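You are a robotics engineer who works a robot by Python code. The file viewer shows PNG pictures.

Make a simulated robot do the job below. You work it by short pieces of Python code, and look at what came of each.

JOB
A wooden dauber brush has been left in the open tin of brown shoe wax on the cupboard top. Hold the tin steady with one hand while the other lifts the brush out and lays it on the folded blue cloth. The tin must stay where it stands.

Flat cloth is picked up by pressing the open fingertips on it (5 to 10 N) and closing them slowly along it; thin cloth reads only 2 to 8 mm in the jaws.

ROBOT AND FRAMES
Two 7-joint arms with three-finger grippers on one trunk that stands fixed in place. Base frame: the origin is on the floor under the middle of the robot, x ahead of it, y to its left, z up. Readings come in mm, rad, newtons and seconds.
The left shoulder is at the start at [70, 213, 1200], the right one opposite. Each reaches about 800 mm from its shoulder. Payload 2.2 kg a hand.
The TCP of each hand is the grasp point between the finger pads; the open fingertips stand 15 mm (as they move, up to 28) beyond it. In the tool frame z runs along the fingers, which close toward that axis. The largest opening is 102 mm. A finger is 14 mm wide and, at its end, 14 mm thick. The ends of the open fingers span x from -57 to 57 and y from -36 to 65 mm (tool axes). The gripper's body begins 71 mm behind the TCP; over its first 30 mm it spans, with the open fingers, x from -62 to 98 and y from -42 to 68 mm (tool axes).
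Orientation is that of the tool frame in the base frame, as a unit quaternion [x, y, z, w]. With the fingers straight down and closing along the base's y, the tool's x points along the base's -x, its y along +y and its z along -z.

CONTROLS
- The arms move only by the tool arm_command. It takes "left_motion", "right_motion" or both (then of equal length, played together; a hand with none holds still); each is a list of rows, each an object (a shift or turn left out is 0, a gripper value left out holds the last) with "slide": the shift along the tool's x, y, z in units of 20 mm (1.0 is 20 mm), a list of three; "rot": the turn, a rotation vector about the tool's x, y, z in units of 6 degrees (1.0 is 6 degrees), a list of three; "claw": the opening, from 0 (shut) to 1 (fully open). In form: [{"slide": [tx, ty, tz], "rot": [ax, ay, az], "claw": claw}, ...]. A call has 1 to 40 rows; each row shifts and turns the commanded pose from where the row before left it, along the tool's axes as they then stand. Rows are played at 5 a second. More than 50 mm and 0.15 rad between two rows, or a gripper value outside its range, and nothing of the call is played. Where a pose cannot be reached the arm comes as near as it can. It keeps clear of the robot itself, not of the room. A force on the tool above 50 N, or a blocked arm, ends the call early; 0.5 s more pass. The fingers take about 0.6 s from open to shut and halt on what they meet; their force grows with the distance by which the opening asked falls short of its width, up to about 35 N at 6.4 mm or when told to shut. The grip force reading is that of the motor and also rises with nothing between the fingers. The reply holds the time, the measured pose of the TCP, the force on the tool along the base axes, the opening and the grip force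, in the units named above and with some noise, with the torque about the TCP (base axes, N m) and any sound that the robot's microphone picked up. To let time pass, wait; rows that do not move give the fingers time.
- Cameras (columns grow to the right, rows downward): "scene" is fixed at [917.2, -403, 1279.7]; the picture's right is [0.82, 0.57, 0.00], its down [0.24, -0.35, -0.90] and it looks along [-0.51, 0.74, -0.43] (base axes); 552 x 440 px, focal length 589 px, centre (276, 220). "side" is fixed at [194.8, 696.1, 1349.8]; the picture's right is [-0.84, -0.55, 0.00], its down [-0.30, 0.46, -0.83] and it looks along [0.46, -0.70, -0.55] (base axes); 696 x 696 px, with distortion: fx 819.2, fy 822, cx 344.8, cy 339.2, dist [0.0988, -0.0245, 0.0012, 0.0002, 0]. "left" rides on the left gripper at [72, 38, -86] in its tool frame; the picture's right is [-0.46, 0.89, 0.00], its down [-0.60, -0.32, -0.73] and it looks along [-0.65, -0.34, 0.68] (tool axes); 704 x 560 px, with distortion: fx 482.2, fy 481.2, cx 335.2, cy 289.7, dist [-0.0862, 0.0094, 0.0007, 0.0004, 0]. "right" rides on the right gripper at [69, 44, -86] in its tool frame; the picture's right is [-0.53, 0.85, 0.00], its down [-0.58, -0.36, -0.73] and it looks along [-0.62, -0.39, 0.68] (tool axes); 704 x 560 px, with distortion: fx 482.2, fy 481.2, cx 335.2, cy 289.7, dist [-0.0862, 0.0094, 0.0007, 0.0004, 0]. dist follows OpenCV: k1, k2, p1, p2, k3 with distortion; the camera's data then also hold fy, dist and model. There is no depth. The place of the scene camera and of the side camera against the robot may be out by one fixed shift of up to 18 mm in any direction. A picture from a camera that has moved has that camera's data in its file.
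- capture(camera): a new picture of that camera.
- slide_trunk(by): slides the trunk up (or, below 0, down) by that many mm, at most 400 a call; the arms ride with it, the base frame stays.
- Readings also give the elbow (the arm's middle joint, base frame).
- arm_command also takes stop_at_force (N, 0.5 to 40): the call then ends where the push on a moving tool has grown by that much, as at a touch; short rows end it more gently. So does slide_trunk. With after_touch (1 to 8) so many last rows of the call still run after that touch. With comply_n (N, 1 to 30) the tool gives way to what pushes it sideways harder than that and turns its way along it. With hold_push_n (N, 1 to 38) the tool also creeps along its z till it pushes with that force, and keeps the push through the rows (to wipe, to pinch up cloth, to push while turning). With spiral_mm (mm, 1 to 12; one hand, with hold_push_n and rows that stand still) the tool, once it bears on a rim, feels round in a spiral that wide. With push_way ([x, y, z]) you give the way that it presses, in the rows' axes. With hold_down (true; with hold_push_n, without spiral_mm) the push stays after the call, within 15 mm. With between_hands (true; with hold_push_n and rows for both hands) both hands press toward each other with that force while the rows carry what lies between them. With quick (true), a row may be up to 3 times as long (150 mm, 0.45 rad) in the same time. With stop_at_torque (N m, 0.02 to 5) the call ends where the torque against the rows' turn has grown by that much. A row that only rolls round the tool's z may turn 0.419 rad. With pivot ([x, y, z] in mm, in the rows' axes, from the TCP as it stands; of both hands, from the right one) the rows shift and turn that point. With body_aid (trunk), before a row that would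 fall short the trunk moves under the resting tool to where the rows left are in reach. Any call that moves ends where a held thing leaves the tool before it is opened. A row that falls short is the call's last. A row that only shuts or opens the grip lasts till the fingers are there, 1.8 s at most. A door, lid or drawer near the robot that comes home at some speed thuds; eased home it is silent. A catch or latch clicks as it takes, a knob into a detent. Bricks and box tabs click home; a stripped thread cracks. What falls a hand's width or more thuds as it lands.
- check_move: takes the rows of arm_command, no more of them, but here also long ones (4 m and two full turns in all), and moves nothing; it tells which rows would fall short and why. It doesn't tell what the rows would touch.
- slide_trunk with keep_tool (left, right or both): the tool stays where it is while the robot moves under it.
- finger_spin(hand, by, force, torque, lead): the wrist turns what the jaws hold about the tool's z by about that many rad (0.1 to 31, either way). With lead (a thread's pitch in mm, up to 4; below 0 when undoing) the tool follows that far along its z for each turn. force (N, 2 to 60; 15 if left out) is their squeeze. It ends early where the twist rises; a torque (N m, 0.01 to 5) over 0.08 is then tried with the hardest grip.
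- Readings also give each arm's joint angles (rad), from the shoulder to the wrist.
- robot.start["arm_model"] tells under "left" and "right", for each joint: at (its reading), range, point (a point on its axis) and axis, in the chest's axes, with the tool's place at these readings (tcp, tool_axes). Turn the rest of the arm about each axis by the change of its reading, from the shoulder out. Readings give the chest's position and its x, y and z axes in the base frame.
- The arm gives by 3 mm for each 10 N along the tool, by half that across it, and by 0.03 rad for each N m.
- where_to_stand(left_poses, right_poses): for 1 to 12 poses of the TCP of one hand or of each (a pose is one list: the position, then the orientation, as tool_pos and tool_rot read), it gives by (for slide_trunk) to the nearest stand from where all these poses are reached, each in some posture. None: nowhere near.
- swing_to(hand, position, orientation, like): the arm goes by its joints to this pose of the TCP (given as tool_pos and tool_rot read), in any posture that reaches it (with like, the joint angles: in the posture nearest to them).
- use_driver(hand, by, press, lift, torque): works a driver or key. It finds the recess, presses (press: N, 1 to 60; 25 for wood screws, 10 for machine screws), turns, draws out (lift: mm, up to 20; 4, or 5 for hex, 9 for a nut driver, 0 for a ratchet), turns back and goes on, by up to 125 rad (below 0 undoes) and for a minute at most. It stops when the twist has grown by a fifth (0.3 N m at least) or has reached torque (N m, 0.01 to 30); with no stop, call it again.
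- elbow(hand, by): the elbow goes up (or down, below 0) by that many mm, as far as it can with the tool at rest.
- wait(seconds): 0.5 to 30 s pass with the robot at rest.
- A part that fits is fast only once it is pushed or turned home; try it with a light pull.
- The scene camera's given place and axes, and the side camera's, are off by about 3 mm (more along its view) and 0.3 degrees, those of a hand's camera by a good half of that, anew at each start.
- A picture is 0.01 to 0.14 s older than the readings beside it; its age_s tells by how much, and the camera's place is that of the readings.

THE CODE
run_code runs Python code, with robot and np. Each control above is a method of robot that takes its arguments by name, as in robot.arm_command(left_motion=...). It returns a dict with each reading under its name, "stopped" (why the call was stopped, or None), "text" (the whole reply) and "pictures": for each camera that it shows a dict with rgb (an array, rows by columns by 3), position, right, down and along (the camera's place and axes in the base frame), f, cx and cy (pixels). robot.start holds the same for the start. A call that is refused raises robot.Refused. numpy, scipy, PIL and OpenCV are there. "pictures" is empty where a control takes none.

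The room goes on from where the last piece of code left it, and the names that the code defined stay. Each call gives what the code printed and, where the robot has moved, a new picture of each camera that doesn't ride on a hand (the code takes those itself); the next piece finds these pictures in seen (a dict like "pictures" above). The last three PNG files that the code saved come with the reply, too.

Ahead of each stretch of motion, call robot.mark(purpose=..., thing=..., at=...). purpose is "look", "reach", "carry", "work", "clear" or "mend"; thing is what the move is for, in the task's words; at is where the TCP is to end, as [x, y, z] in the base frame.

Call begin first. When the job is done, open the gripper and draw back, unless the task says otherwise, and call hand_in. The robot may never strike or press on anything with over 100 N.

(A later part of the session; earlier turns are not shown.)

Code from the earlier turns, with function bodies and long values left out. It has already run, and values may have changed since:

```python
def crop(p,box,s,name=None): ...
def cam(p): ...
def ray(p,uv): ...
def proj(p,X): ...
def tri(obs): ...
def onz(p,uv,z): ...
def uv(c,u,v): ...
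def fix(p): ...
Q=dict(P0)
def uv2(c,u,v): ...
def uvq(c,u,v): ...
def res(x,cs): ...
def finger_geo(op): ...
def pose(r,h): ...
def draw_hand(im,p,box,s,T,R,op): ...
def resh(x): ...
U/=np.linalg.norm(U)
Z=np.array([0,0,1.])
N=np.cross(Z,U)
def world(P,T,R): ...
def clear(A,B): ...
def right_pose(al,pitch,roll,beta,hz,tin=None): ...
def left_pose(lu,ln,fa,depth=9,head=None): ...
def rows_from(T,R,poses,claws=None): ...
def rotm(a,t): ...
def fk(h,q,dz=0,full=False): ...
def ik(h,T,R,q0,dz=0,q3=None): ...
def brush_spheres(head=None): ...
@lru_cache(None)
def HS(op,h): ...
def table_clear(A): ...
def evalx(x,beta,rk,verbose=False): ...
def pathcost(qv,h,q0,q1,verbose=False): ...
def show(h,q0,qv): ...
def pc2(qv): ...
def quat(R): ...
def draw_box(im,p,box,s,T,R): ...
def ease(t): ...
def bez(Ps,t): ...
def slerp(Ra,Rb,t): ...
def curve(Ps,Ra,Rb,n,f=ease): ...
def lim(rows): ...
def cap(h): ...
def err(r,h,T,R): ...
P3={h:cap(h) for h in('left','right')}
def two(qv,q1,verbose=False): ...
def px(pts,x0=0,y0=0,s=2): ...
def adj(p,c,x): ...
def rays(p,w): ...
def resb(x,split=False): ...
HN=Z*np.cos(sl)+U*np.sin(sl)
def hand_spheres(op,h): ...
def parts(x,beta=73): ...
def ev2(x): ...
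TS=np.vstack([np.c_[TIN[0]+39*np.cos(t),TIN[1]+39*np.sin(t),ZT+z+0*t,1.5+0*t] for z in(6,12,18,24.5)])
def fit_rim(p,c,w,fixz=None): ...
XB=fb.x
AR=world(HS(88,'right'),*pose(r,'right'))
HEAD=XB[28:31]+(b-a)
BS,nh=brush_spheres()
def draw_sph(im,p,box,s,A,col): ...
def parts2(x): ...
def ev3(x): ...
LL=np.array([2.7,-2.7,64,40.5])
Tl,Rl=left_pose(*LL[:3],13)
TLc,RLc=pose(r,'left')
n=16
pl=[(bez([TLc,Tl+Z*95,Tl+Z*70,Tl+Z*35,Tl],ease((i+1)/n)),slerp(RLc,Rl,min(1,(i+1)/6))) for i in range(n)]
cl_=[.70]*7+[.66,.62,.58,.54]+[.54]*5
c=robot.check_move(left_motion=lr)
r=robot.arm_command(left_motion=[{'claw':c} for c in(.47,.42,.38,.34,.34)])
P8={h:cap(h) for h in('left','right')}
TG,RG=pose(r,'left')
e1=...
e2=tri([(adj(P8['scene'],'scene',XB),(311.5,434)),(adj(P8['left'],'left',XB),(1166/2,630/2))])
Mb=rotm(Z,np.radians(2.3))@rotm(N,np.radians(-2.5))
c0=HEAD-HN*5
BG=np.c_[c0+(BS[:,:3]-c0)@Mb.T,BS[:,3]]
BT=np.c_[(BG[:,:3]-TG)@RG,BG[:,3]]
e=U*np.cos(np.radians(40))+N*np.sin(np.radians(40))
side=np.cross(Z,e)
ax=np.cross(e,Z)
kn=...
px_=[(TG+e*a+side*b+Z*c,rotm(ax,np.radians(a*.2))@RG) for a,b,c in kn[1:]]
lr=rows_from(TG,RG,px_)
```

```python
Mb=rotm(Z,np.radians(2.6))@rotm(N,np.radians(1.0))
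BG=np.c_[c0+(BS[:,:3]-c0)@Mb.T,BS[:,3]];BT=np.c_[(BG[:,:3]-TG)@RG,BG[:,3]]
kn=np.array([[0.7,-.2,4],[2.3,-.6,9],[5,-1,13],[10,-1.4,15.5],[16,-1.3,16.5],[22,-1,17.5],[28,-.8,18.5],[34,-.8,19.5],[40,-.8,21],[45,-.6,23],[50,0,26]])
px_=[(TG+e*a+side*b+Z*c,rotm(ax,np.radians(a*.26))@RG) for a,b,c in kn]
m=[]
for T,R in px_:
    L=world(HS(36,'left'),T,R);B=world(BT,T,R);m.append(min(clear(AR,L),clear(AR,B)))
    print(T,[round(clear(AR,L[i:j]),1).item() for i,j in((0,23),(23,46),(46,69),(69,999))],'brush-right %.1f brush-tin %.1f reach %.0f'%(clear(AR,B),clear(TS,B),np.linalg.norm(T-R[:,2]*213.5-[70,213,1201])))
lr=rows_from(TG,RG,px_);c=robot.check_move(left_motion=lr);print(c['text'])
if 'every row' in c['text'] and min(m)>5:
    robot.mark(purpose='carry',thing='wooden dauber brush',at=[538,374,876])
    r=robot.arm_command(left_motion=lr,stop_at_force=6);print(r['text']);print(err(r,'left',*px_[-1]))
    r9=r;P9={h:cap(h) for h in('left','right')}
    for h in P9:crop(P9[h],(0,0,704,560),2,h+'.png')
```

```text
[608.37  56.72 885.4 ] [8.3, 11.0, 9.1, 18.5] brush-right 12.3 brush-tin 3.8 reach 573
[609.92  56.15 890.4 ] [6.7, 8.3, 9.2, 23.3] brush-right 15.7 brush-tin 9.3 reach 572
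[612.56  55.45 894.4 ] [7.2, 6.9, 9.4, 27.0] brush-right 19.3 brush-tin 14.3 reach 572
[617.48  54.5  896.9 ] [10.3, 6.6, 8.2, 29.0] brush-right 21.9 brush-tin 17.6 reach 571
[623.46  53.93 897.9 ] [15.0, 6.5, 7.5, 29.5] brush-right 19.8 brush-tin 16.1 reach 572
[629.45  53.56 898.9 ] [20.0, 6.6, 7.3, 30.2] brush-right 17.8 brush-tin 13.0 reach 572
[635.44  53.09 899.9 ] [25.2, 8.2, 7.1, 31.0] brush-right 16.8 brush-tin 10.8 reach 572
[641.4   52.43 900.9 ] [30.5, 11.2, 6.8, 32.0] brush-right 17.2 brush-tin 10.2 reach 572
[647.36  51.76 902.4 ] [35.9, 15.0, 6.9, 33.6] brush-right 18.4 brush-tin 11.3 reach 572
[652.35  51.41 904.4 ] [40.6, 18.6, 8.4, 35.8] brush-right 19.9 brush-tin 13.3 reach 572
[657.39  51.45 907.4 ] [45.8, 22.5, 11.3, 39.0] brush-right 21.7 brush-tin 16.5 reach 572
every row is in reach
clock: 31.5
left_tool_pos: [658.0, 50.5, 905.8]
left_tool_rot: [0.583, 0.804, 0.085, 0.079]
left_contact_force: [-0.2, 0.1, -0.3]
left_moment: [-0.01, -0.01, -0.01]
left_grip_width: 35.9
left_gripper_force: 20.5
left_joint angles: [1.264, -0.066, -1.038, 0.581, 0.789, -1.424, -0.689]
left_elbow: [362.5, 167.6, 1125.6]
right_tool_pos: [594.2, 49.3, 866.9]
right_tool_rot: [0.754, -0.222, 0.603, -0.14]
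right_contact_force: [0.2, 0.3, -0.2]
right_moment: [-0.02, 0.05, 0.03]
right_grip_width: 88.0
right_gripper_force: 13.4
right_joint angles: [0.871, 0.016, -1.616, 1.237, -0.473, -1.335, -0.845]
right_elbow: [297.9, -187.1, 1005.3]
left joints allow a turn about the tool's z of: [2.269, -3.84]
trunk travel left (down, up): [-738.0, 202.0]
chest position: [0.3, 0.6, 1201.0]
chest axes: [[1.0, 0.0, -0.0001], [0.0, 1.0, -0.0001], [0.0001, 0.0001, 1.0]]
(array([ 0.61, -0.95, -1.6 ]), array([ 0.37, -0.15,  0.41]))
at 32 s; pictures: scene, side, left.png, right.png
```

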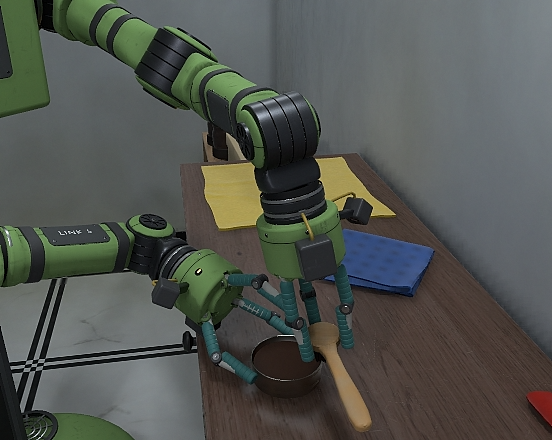

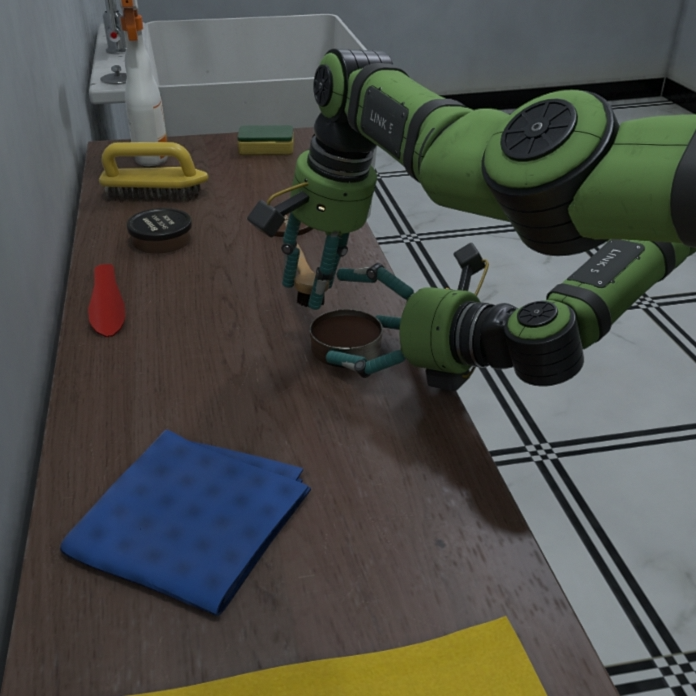

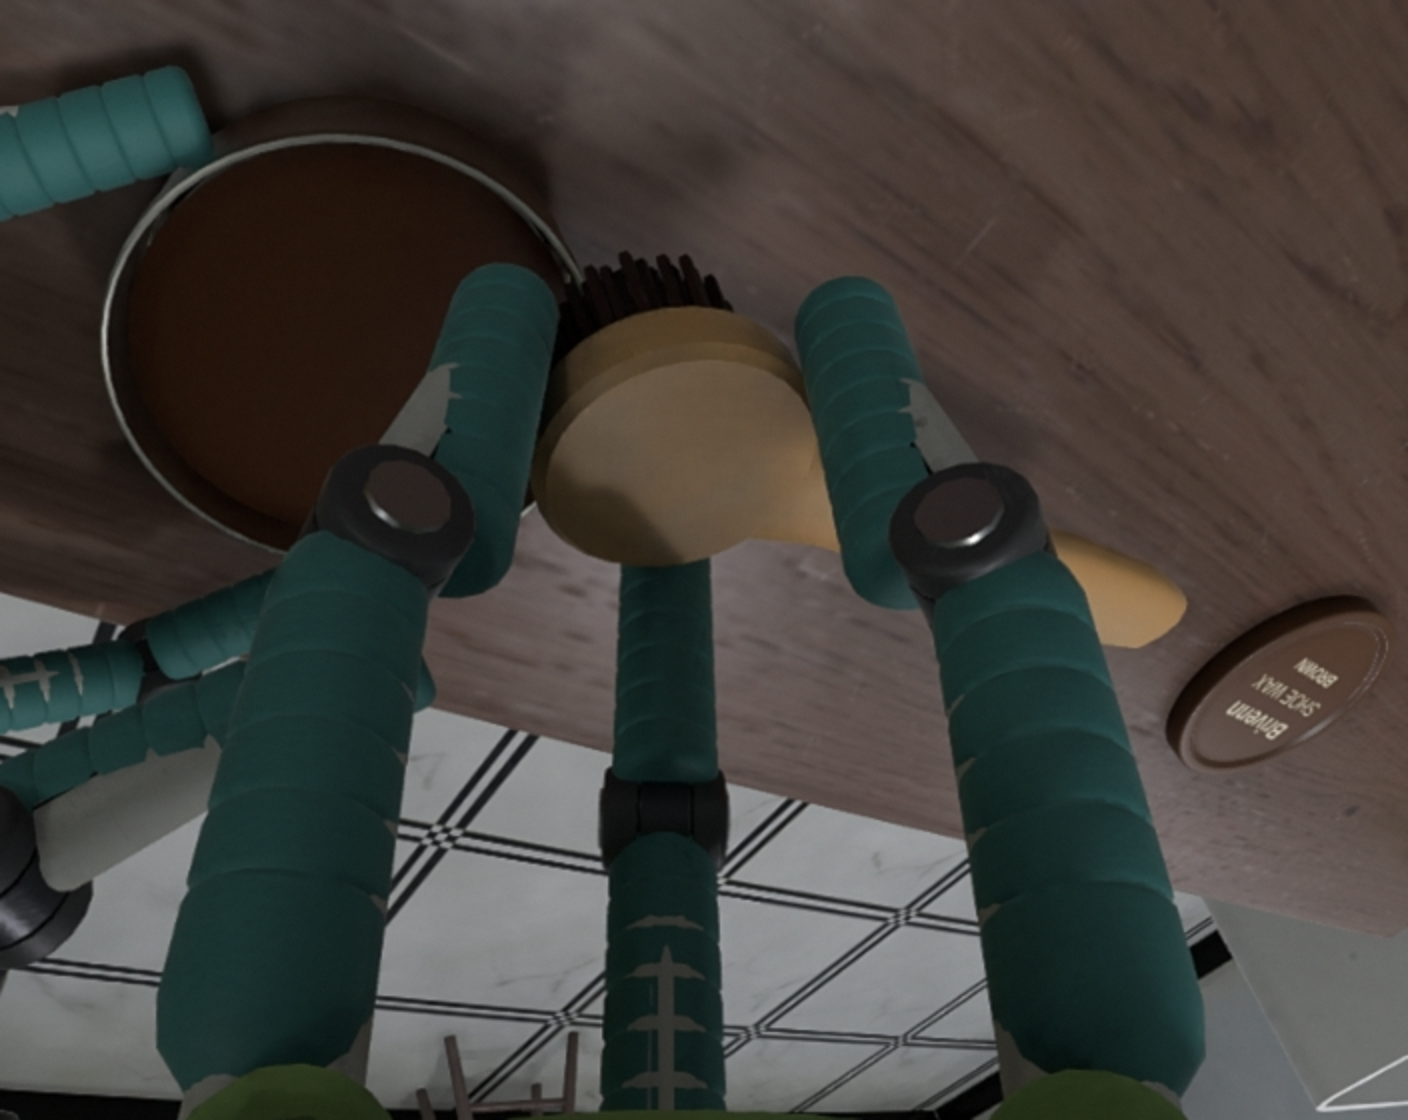

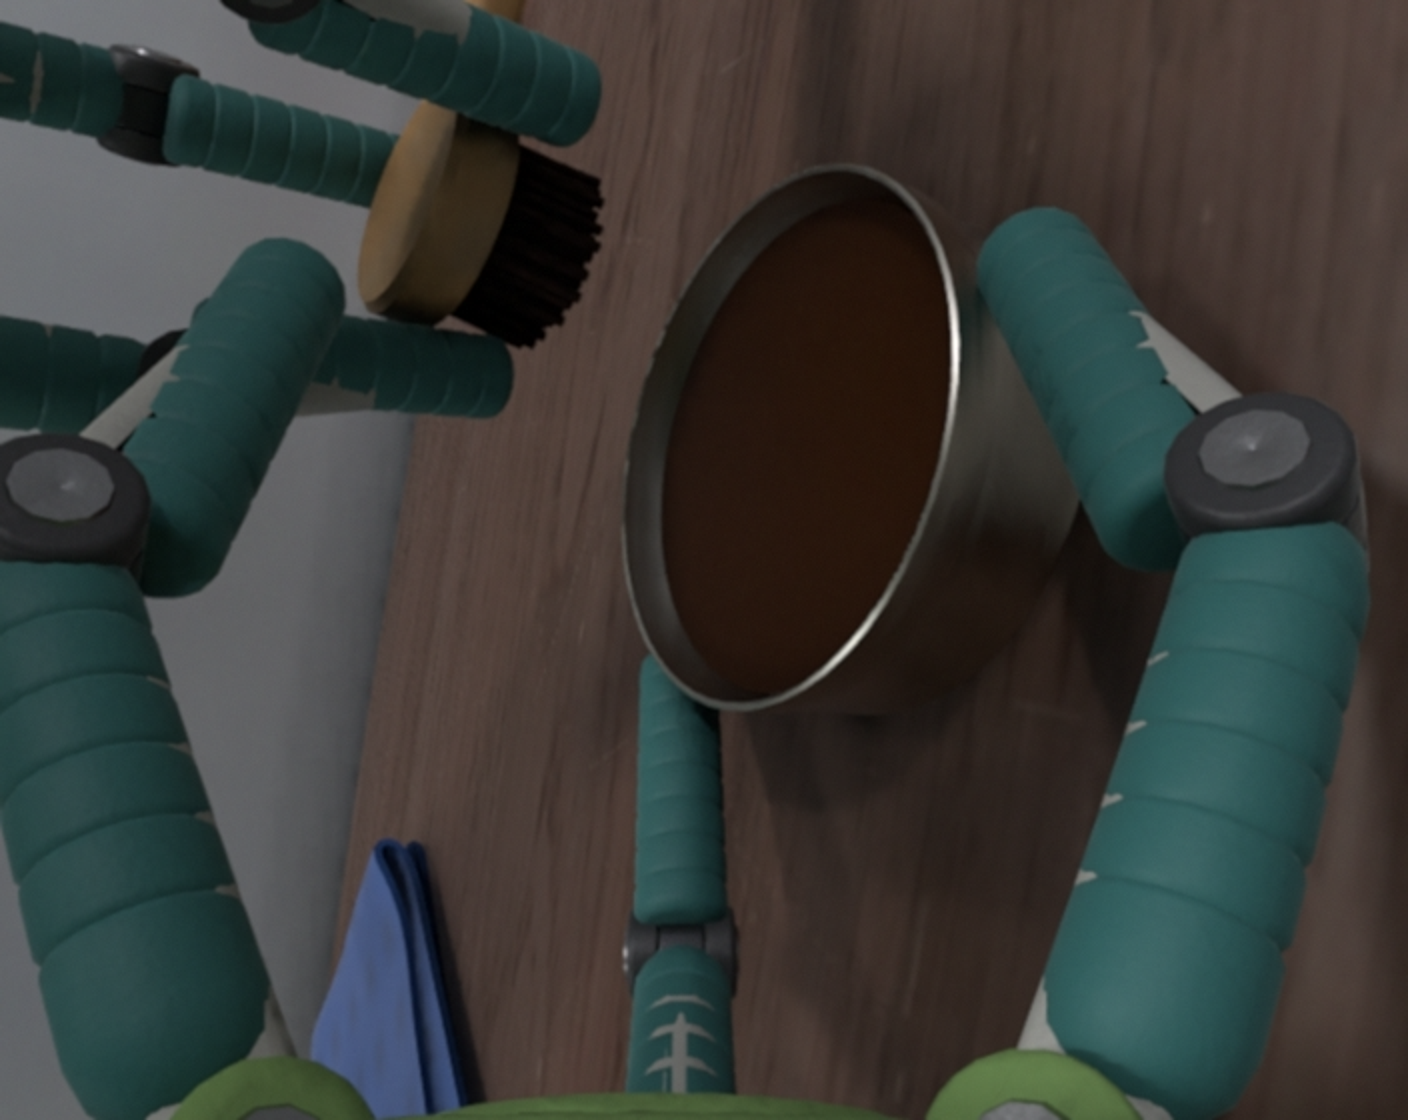

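```python
def u3(c,u,v):
    p,w=uv2(c,u,v);return adj(p,c,XB),w
for nm,o in dict(A=[('scene',92,303),('side',790,214),('left',72,160)],B=[('scene',690,428),('side',366,43),('left',458,708)],C=[('scene',832,205),('side',48,393),('left',1015,360)],D=[('scene',295,83),('side',520,580)],
 mid=[('scene',456,247),('side',446,287),('left',550,260)],b1=[('scene',528,322),('side',425,199),('left',497,428)],b2=[('scene',600,398),('side',406,106),('left',448,586)],d1=[('scene',393,181),('side',470,388),('left',607,68)],d2=[('scene',331,112),('side',502,498)]).items():print(nm,tri([u3(*a) for a in o]))
Rpl=rotm(Z,np.radians(7))@rotm(N,np.radians(-7))@RG
Tpl=np.array([541,373,872.]);Tab=Tpl+Z*20
TLc,RLc=pose(r,'left');n=18
Rmid=rotm(ax,np.radians(4))@RLc
pl=[]
for i in range(n):
    t=ease((i+1)/n)
    pl.append((bez([TLc,TLc+[38,8,45],[655,220,975],Tab+[8,-12,55],Tab],t),rotm(ax,np.radians(9*4*t*(1-t)**3*1.6))@slerp(RLc,Rpl,t)))
m=[]
for T,R in pl:
    L=world(HS(36,'left'),T,R);B=world(BT,T,R);m.append(min(clear(AR,L),clear(AR,B)))
    print(T,'%.0f low %.0f reach %.0f wall %.0f'%(m[-1],(B[:,2]-B[:,3]).min(),np.linalg.norm(T-R[:,2]*213.5-[70,213,1201]),((1110-L[:,0]-L[:,1])/1.414-L[:,3]).min()))
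lr=rows_from(TLc,RLc,pl);print(lim(lr));c=robot.check_move(left_motion=lr);print(c['text'])
if 'every row' in c['text'] and min(m)>9:
    robot.mark(purpose='carry',thing='wooden dauber brush',at=Tpl.tolist())
    r=robot.arm_command(left_motion=lr);print(r['text']);print(err(r,'left',*pl[-1]))
    r10=r;P10={h:cap(h) for h in('left','right')}
    for h in P10:crop(P10[h],(0,0,704,560),2,h+'.png')
```

```text
A (array([513.48, 264.03, 831.33]), [0.9, 0.3, 1.1])
B (array([666.32, 282.21, 839.  ]), [0.5, 1.1, 1.0])
C (array([645.8 , 426.78, 827.16]), [1.1, 1.0, 1.4])
D (array([495.55, 405.48, 830.56]), [0.2, 0.2])
mid (array([577.14, 342.19, 831.91]), [0.3, 1.2, 1.2])
b1 (array([608.11, 318.16, 830.83]), [0.9, 0.9, 1.5])
b2 (array([639.26, 292.55, 832.61]), [0.7, 1.5, 1.7])
d1 (array([546.38, 366.31, 831.54]), [0.3, 1.2, 1.3])
d2 (array([514.86, 390.27, 833.1 ]), [0.0, 0.0])
[659.32  50.86 907.39] 11 low 863 reach 573 wall 202
[662.66  52.65 911.82] 15 low 868 reach 571 wall 199
[666.69  57.64 918.4 ] 23 low 874 reach 568 wall 194
[669.78  67.82 926.29] 31 low 882 reach 563 wall 186
[670.37  84.71 934.54] 36 low 891 reach 557 wall 174
[667.2  108.87 942.15] 46 low 898 reach 548 wall 159
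[659.57 139.7  948.15] 65 low 904 reach 538 wall 142
[647.52 175.51 951.76] 93 low 908 reach 528 wall 123
[631.81 213.84 952.44] 121 low 909 reach 517 wall 105
[613.82 251.84 949.97] 141 low 906 reach 507 wall 89
[595.32 286.76 944.54] 152 low 901 reach 499 wall 76
[578.13 316.39 936.65] 164 low 893 reach 493 wall 66
[563.77 339.41 927.13] 177 low 883 reach 489 wall 59
[553.13 355.5  917.  ] 187 low 873 reach 488 wall 54
[546.34 365.38 907.37] 193 low 863 reach 488 wall 51
[542.76 370.46 899.35] 195 low 855 reach 489 wall 50
[541.33 372.51 893.95] 196 low 850 reach 490 wall 49
[541. 373. 892.] 197 low 848 reach 491 wall 49
(np.float64(42.113134276380215), np.float64(0.03321833452834203))
every row is in reach
clock: 35.5
left_tool_pos: [538.4, 374.3, 891.7]
left_tool_rot: [0.542, 0.839, 0.015, 0.041]
left_contact_force: [0.2, 0.8, -0.1]
left_moment: [0.04, 0.0, -0.01]
left_grip_width: 35.9
left_gripper_force: 20.5
left_joint angles: [0.911, 0.876, -0.812, 1.344, 1.121, -1.592, -0.862]
left_elbow: [245.5, 432.7, 1087.8]
right_tool_pos: [594.2, 49.3, 866.9]
right_tool_rot: [0.754, -0.222, 0.603, -0.14]
right_contact_force: [0.0, -0.3, 0.4]
right_moment: [-0.02, 0.03, -0.05]
right_grip_width: 88.0
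right_gripper_force: 13.5
right_joint angles: [0.873, 0.017, -1.614, 1.243, -0.469, -1.337, -0.848]
right_elbow: [296.7, -189.8, 1007.5]
left joints allow a turn about the tool's z of: [2.094, -5.061]
trunk travel left (down, up): [-738.0, 202.0]
chest position: [0.9, 0.3, 1198.7]
chest axes: [[1.0, 0.0, -0.0001], [0.0, 1.0, 0.0], [0.0001, 0.0, 1.0]]
(array([-2.6,  1.3, -0.3]), array([-0.16,  0.13, -0.22]))
at 35 s; pictures: scene, side, left.png, right.png
```

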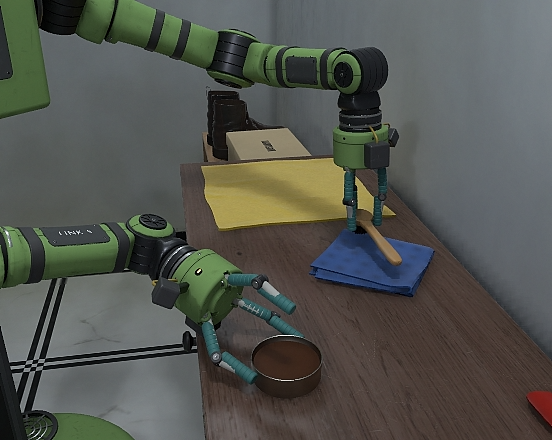

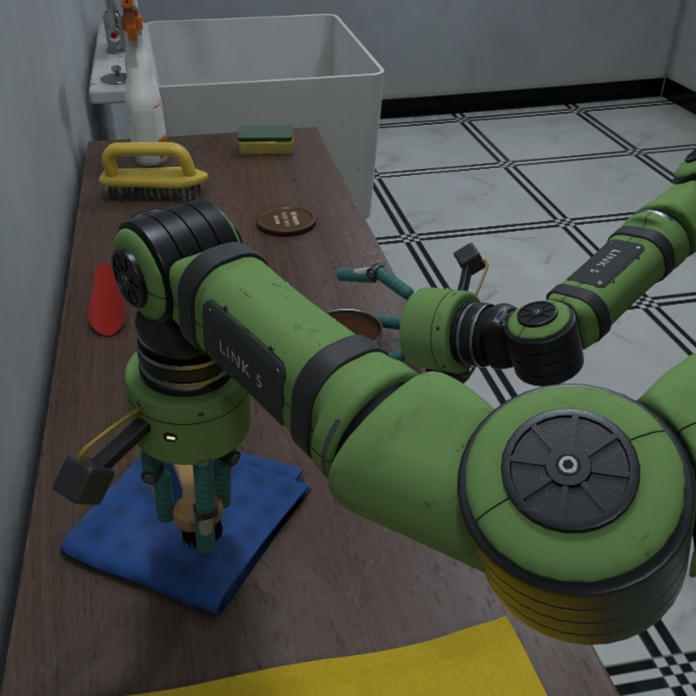

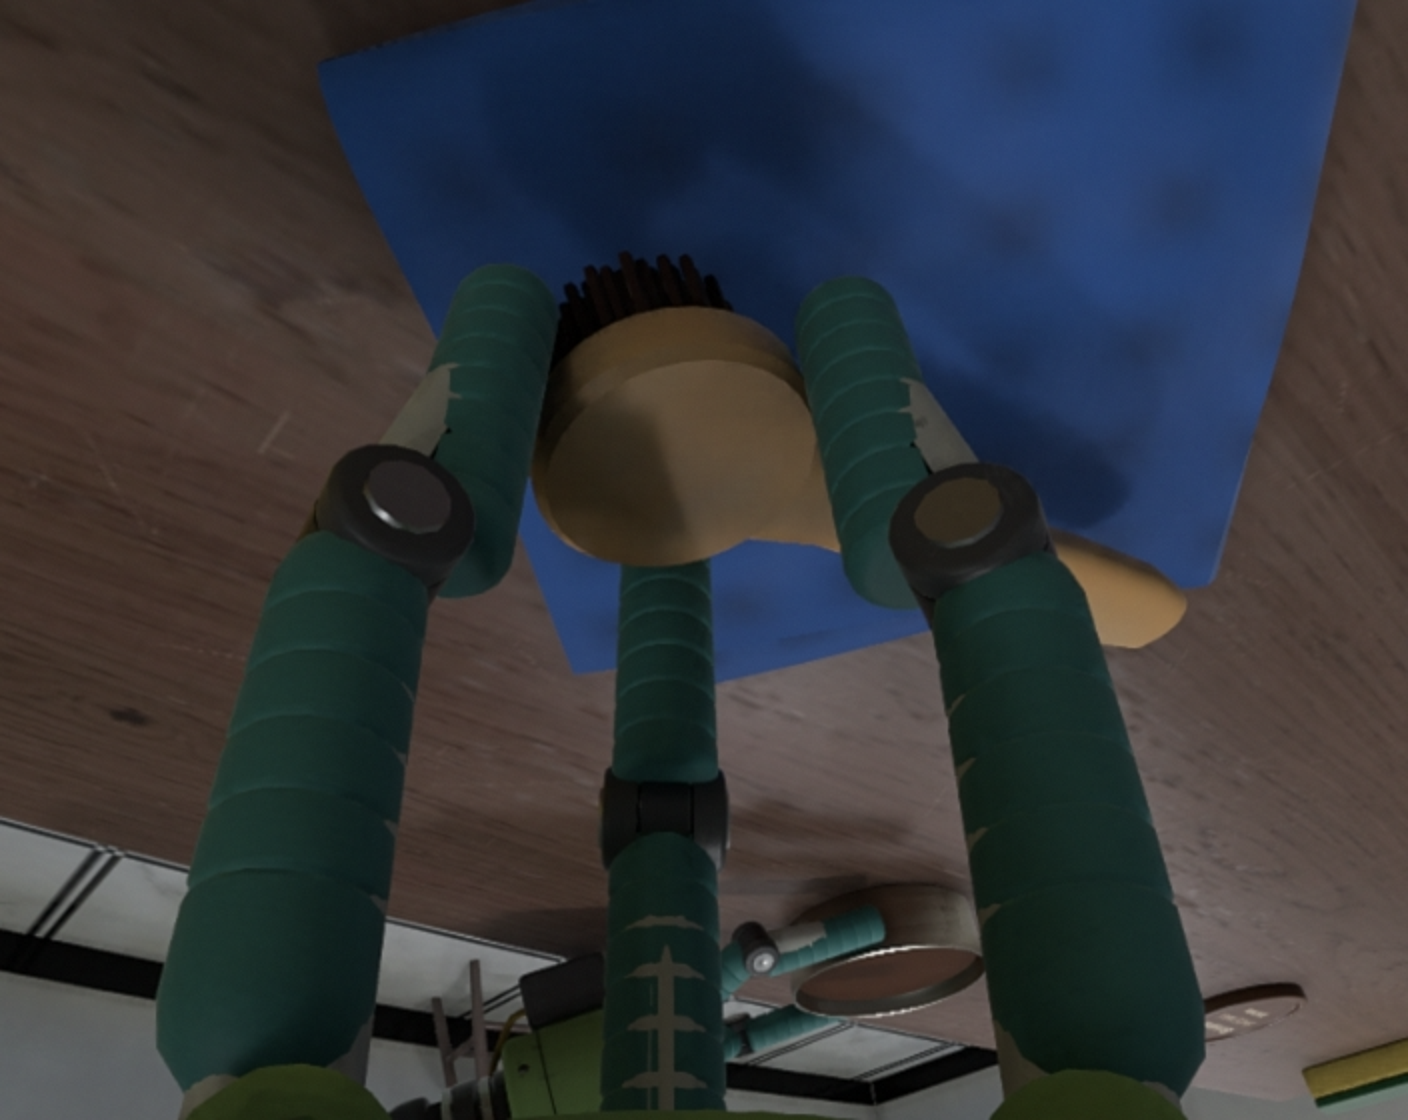

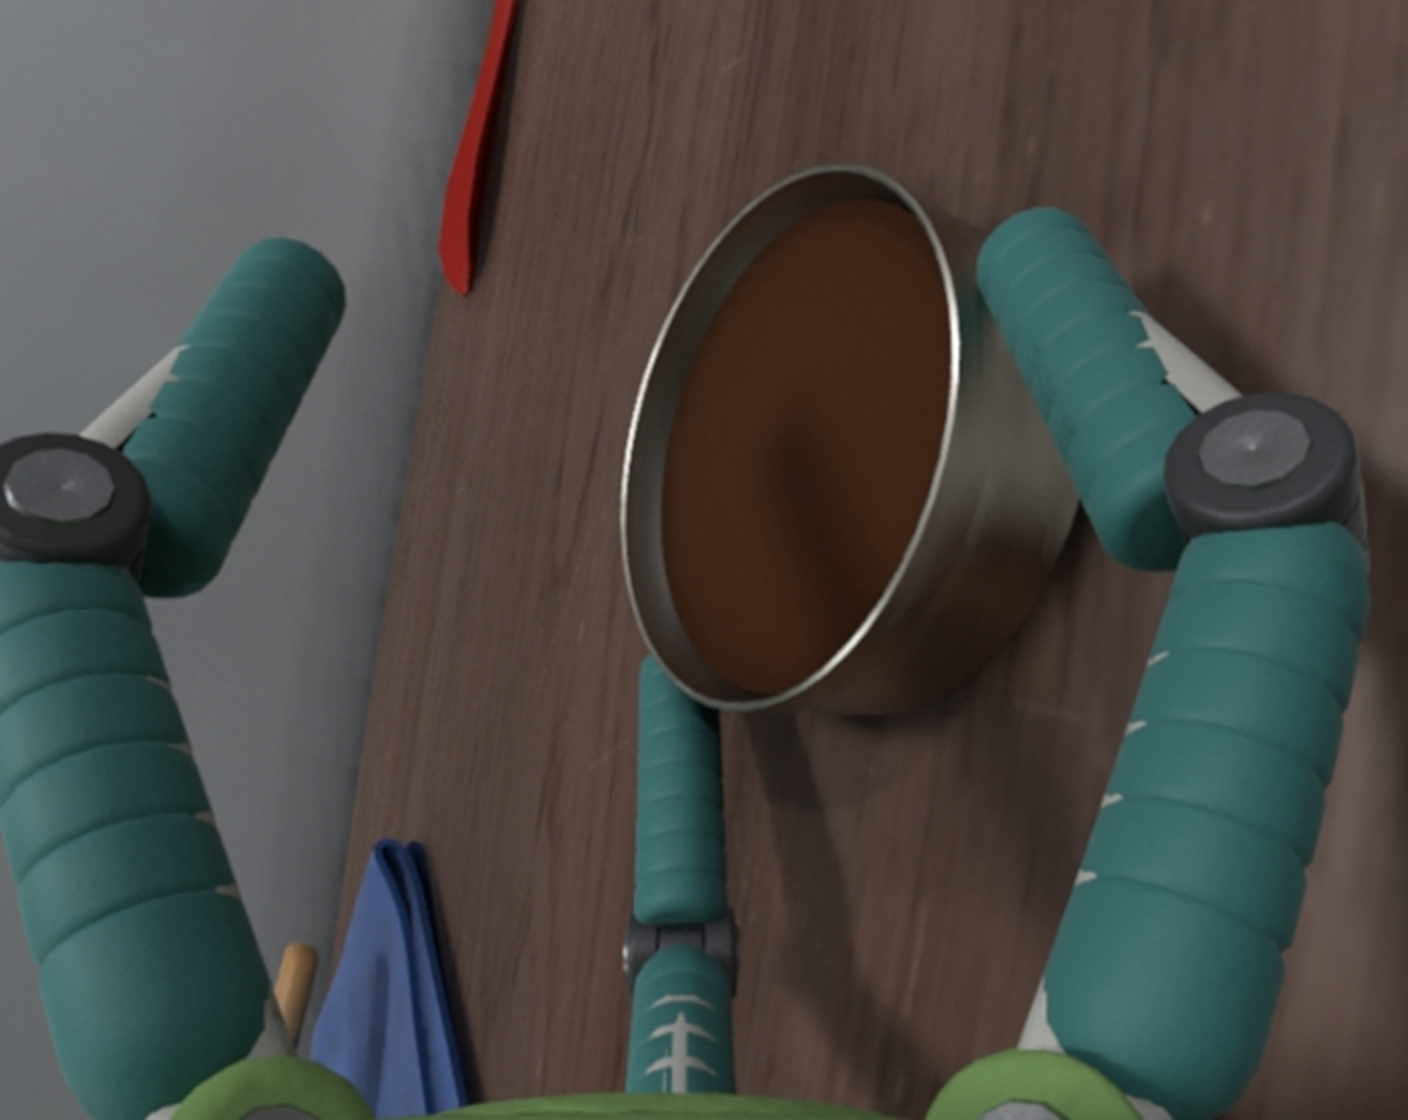

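```python
TLc,RLc=pose(r,'left');Rd=rotm(rotm(Z,np.radians(9))@N,np.radians(1.5))@RLc
ds=[3,7,11,14,16,17.5,19,20.5,22,23.5,25,26.5,28]
pl=[(TLc-Z*d+np.array([1.5,-1,0])*min(1,d/11),slerp(RLc,Rd,min(1,d/11))) for d in ds]
robot.mark(purpose='carry',thing='wooden dauber brush',at=[540,373,871])
r=robot.arm_command(left_motion=rows_from(TLc,RLc,pl),stop_at_force=2);print(r['text'])
r11=r;P11={h:cap(h) for h in('left','right','scene')}
crop(P11['left'],(0,0,704,560),2,'left.png');crop(P11['scene'],(295,180,450,310),6,'a.png');crop(P11['right'],(100,400,260,560),4,'right.png')
```

```text
clock: 37.1
left_tool_pos: [541.4, 371.6, 880.7]
left_tool_rot: [0.542, 0.84, 0.017, 0.028]
left_contact_force: [-0.2, 0.9, 0.6]
left_moment: [0.04, -0.02, 0.01]
left_grip_width: 35.9
left_gripper_force: 20.3
left_joint angles: [0.915, 0.845, -0.831, 1.302, 1.096, -1.59, -0.869]
left_elbow: [251.6, 424.4, 1085.2]
right_tool_pos: [594.2, 49.3, 866.9]
right_tool_rot: [0.754, -0.222, 0.603, -0.14]
right_contact_force: [-0.4, -0.4, -0.1]
right_moment: [0.02, 0.02, 0.0]
right_grip_width: 88.0
right_gripper_force: 12.8
right_joint angles: [0.873, 0.017, -1.614, 1.243, -0.471, -1.337, -0.848]
right_elbow: [296.7, -189.8, 1007.5]
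left joints allow a turn about the tool's z of: [2.094, -5.061]
trunk travel left (down, up): [-737.0, 203.0]
chest position: [0.9, 0.2, 1198.6]
chest axes: [[1.0, 0.0, 0.0], [0.0, 1.0, 0.0001], [0.0, -0.0001, 1.0]]
stopped in row 6 (left hand): the force on the tool changed by as much as was asked; the commanded pose now lies on the row's line, as far along as the tool got
at 37 s; pictures: scene, side, left.png, a.png, right.png
```

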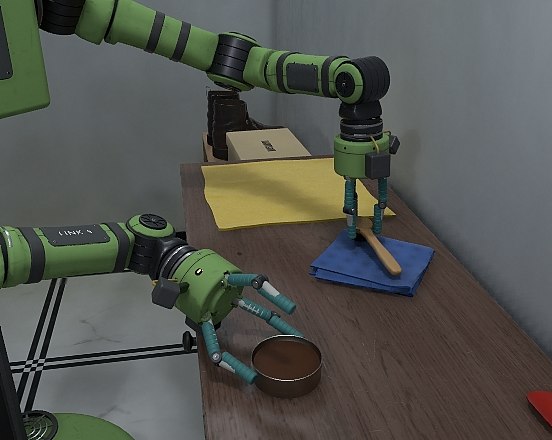

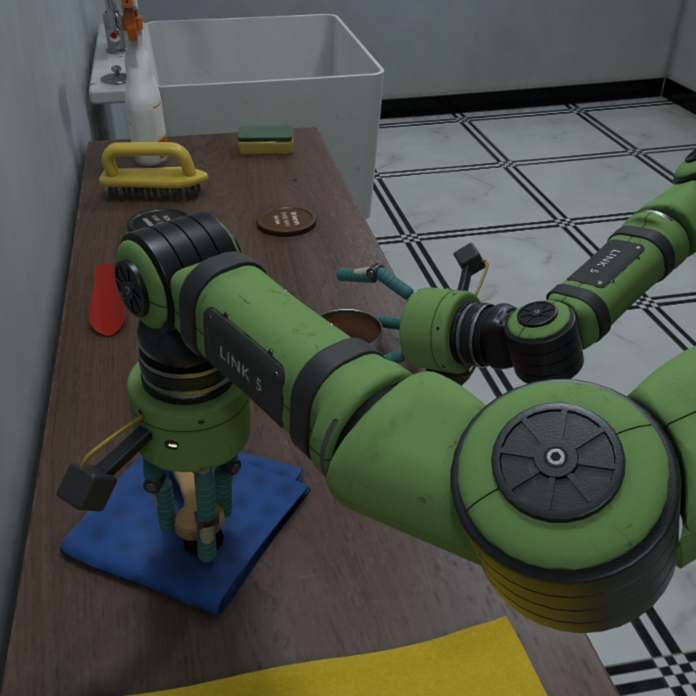

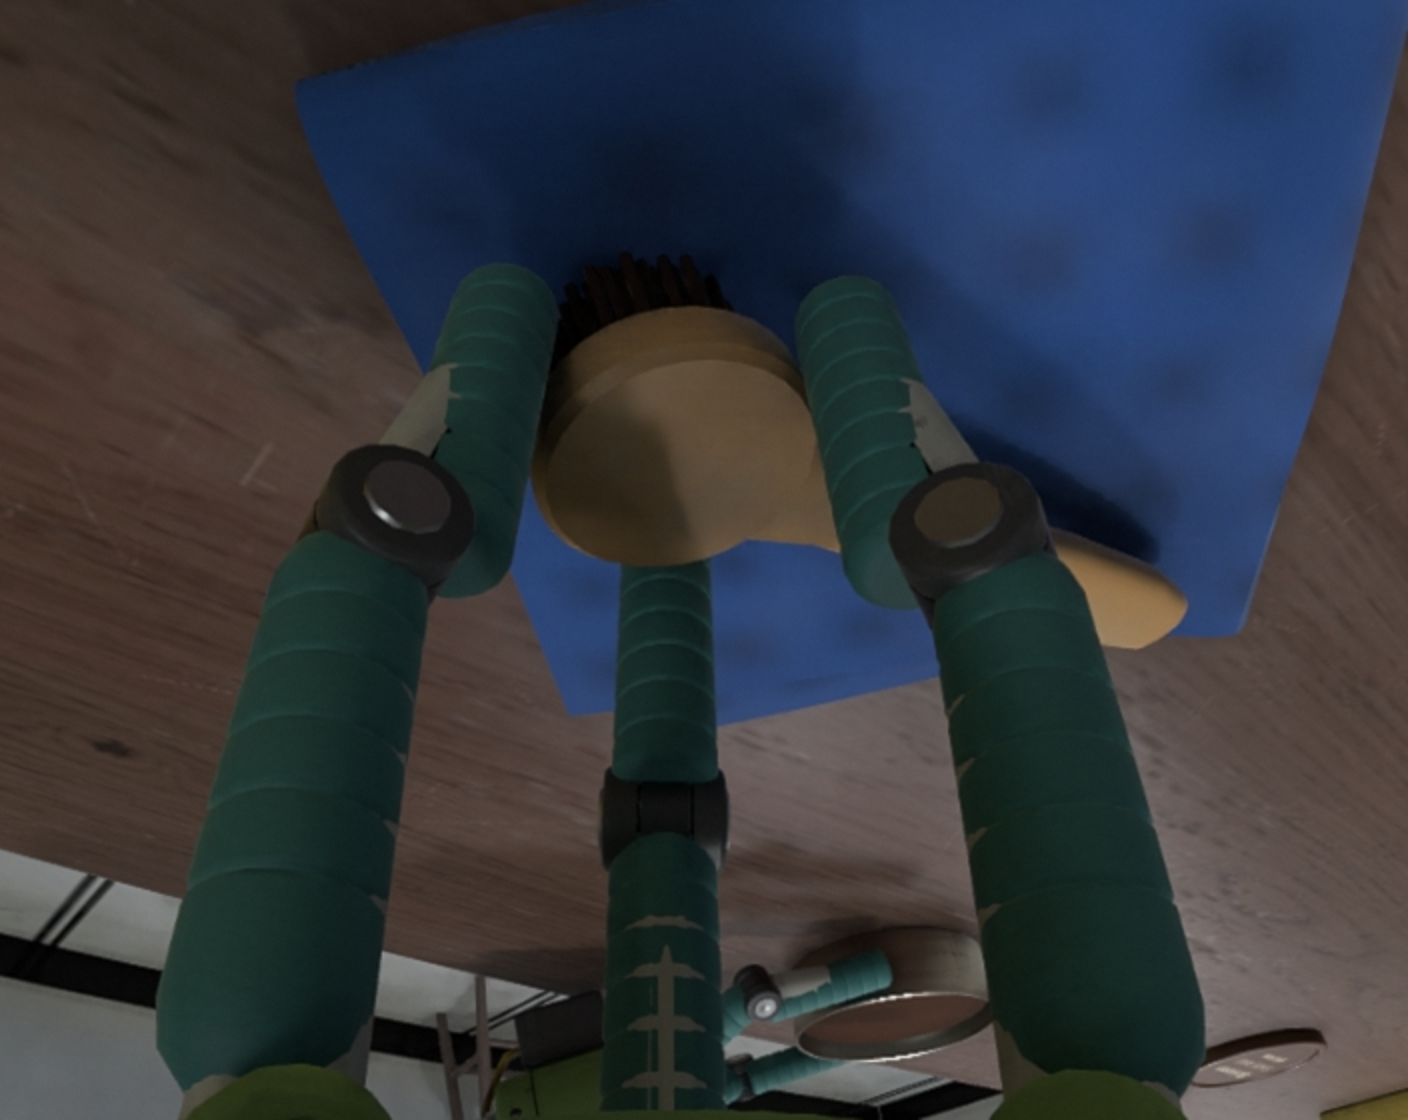

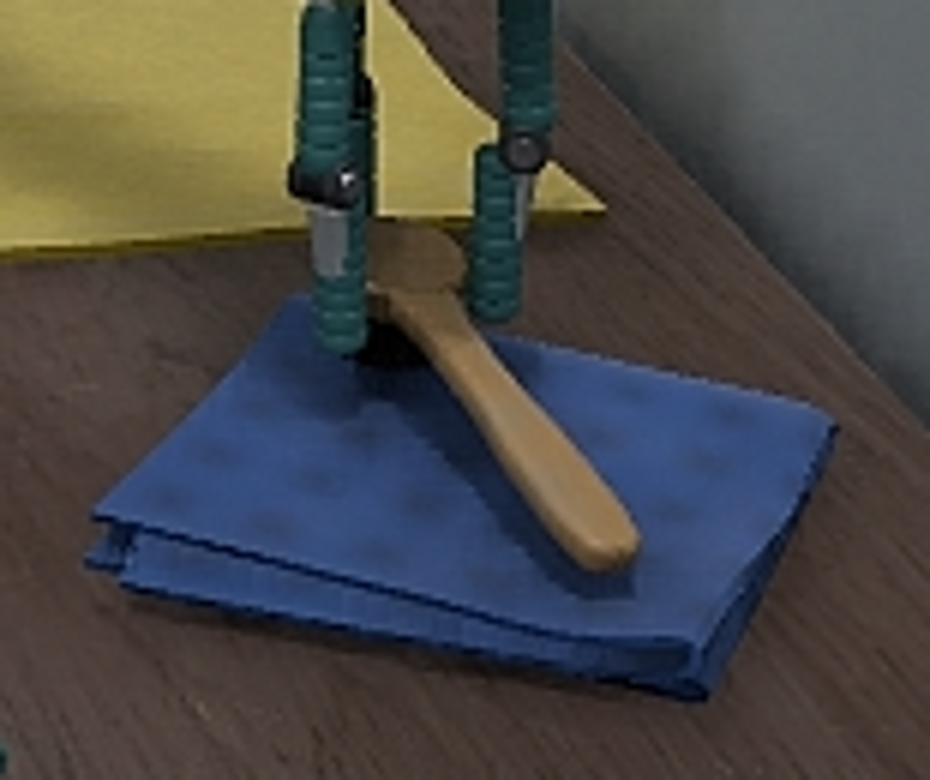

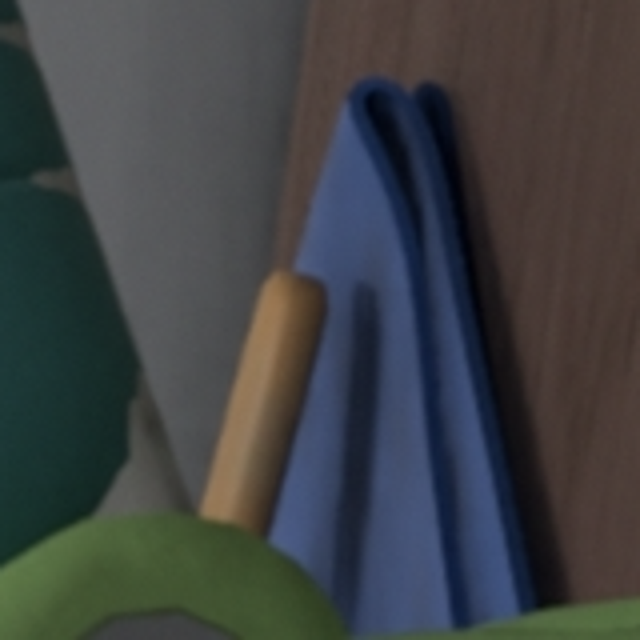

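```python
TLc,RLc=pose(r,'left')
pl=[(TLc-Z*d,RLc) for d in(2,4,6,7.5,9,10.5,12,13.5,15,16.5)]
robot.mark(purpose='carry',thing='wooden dauber brush',at=[541,372,871])
r=robot.arm_command(left_motion=rows_from(TLc,RLc,pl),stop_at_force=3);print(r['text'])
r12=r;P12={h:cap(h) for h in('left','right','scene')}
crop(P12['left'],(0,0,704,560),2,'left.png');crop(P12['scene'],(295,180,450,310),6,'a.png');crop(P12['right'],(100,400,260,560),4,'right.png')
```

```text
clock: 38.3
left_tool_pos: [541.9, 371.8, 880.6]
left_tool_rot: [0.542, 0.84, 0.017, 0.028]
left_contact_force: [0.4, 0.1, -1.1]
left_moment: [-0.03, -0.03, 0.01]
left_grip_width: 35.9
left_gripper_force: 20.7
left_joint angles: [0.918, 0.841, -0.831, 1.293, 1.094, -1.59, -0.874]
left_elbow: [253.1, 423.6, 1084.2]
right_tool_pos: [594.2, 49.3, 866.9]
right_tool_rot: [0.754, -0.222, 0.603, -0.14]
right_contact_force: [0.0, 0.9, 0.2]
right_moment: [-0.02, 0.04, -0.01]
right_grip_width: 88.0
right_gripper_force: 13.6
right_joint angles: [0.873, 0.017, -1.614, 1.243, -0.469, -1.337, -0.85]
right_elbow: [299.6, -192.4, 1003.8]
left joints allow a turn about the tool's z of: [2.094, -5.061]
trunk travel left (down, up): [-737.0, 203.0]
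chest position: [0.9, 0.2, 1198.6]
chest axes: [[1.0, 0.0, -0.0001], [0.0, 1.0, 0.0001], [0.0001, -0.0001, 1.0]]
stopped in row 3 (left hand): the force on the tool changed by as much as was asked; the commanded pose now lies on the row's line, as far along as the tool got
at 38 s; pictures: scene, side, left.png, a.png, right.png
```

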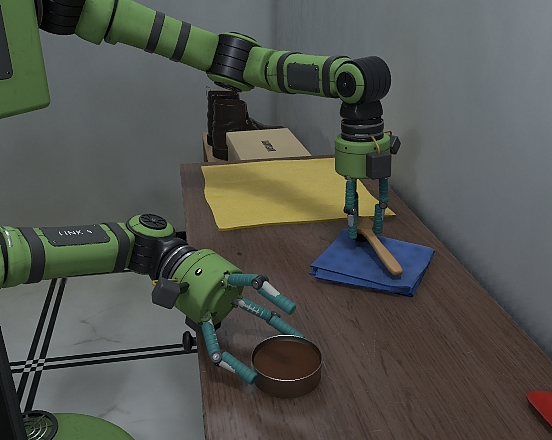

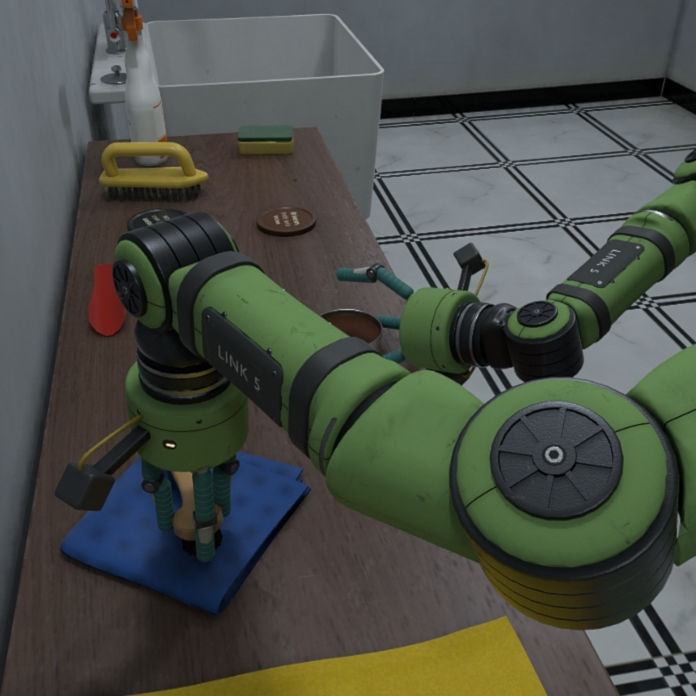

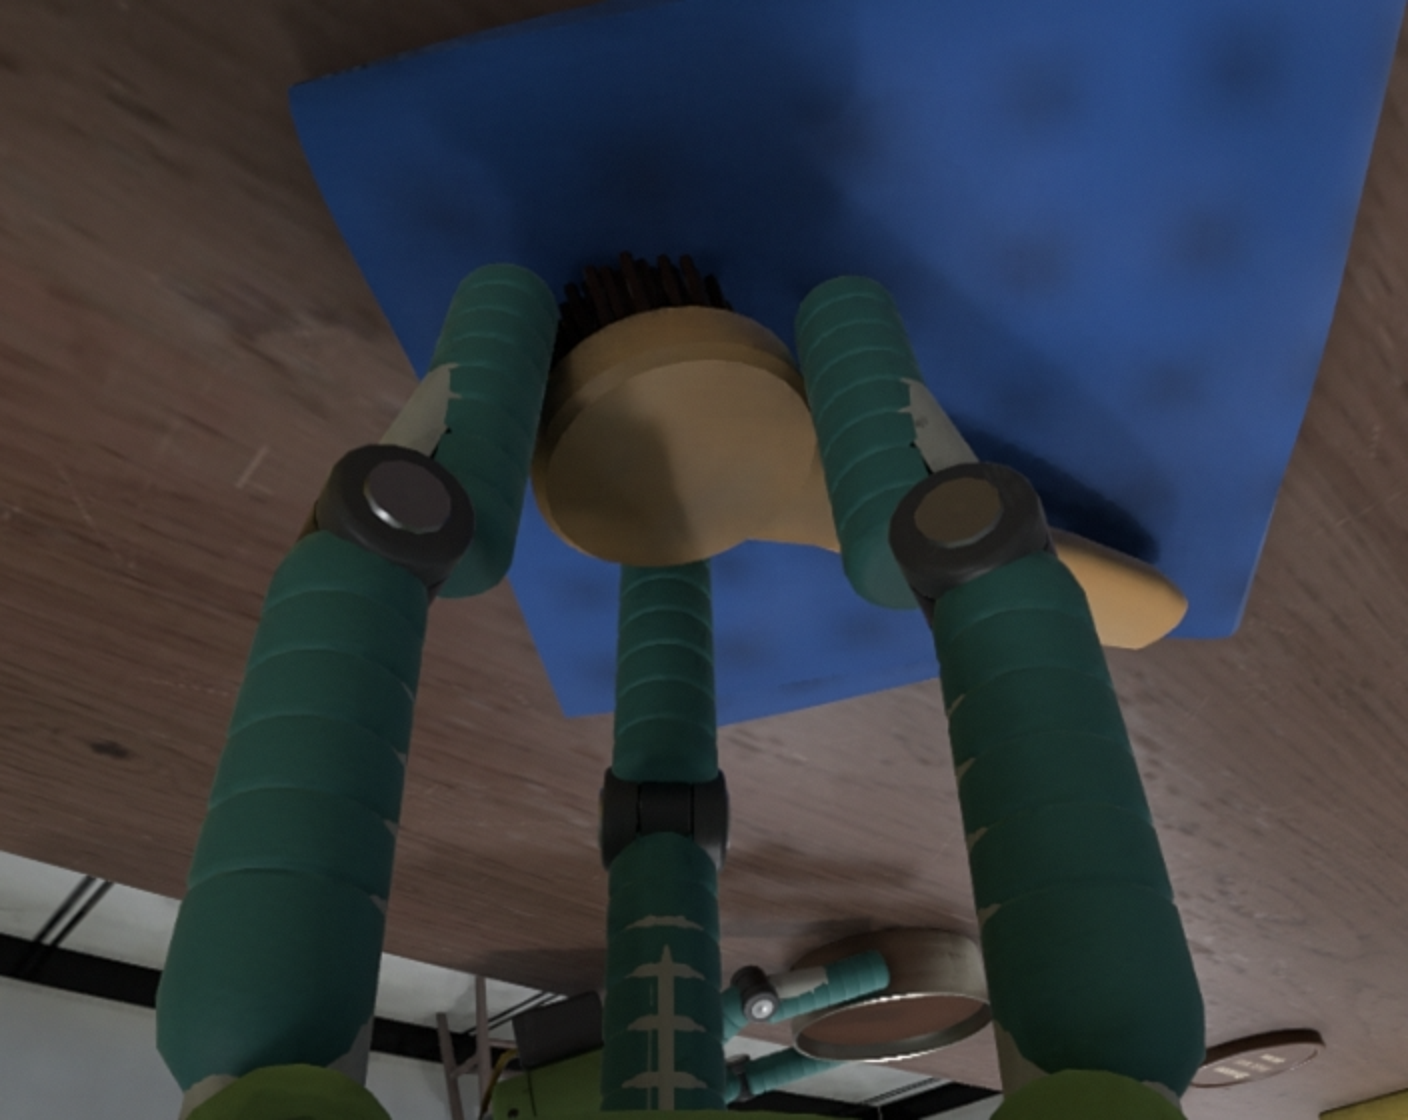

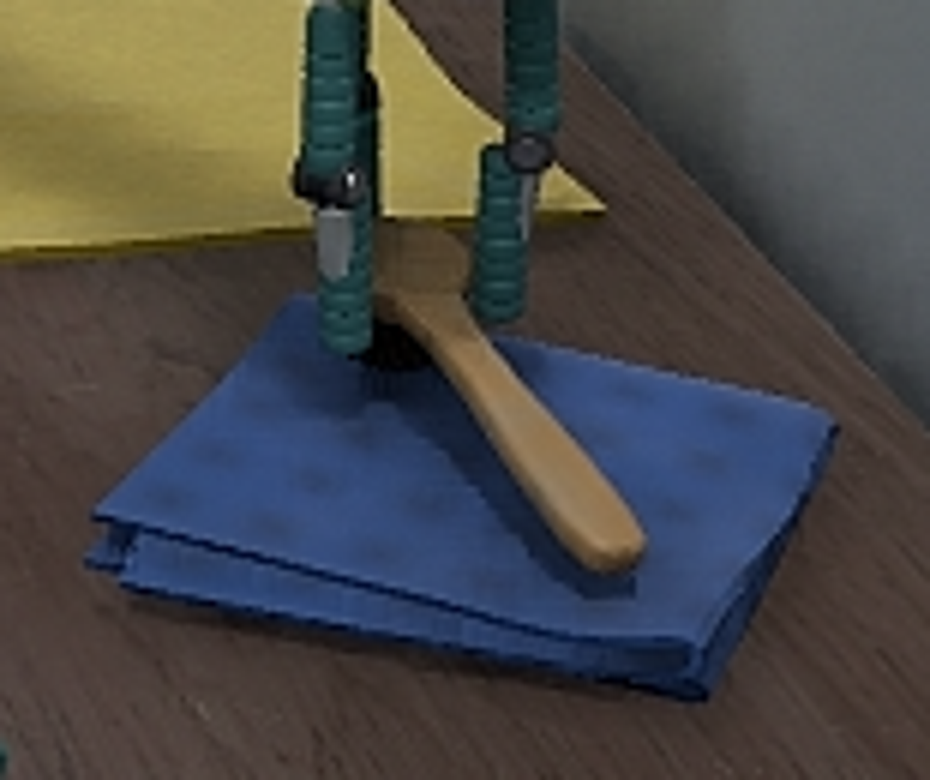

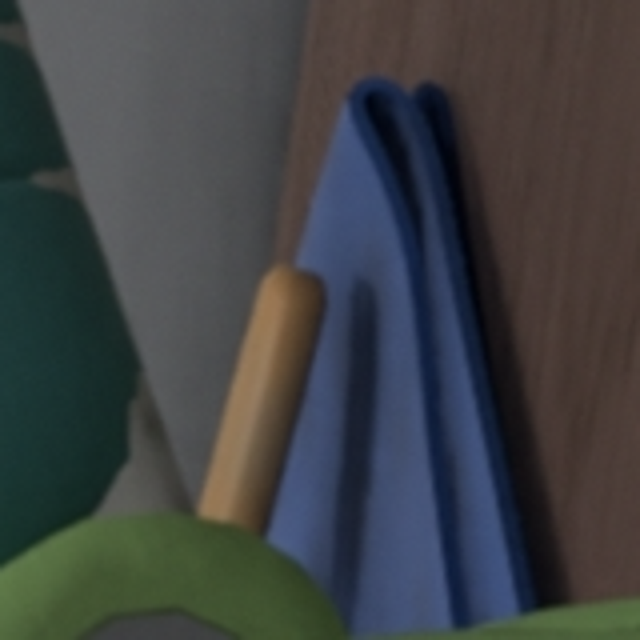

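```python
TLc,RLc=pose(r,'left')
robot.mark(purpose='clear',thing='wooden dauber brush',at=TLc.tolist())
r=robot.arm_command(left_motion=[{'claw':c} for c in(.42,.52,.66)]);print(r['text'])
r13=r;P13={h:cap(h) for h in('left','right','scene')}
crop(P13['left'],(0,0,704,560),2,'left.png');crop(P13['scene'],(295,180,450,310),6,'a.png');crop(P13['right'],(100,400,260,560),4,'right.png')
```

```text
clock: 39.4
left_tool_pos: [542.0, 371.8, 880.3]
left_tool_rot: [0.542, 0.84, 0.017, 0.028]
left_contact_force: [1.1, 0.2, -0.8]
left_mean force: [0.03, 0.18, 0.07]
left_moment: [0.0, 0.01, 0.02]
left_grip_width: 65.7
left_gripper_force: 0.1
left_joint angles: [0.918, 0.84, -0.831, 1.292, 1.093, -1.59, -0.874]
left_elbow: [253.1, 423.6, 1084.2]
right_tool_pos: [594.2, 49.3, 866.9]
right_tool_rot: [0.754, -0.222, 0.603, -0.14]
right_contact_force: [-0.9, -0.7, 0.5]
right_mean force: [-0.25, 0.08, 0.35]
right_moment: [-0.01, 0.0, -0.01]
right_grip_width: 88.0
right_gripper_force: 13.3
right_joint angles: [0.873, 0.017, -1.614, 1.243, -0.469, -1.337, -0.848]
right_elbow: [299.6, -192.4, 1003.8]
left joints allow a turn about the tool's z of: [2.094, -5.061]
trunk travel left (down, up): [-737.0, 203.0]
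chest position: [0.9, 0.3, 1198.7]
chest axes: [[1.0, 0.0, -0.0001], [0.0, 1.0, 0.0], [0.0001, 0.0, 1.0]]
at 39 s; pictures: scene, side, left.png, a.png, right.png
```

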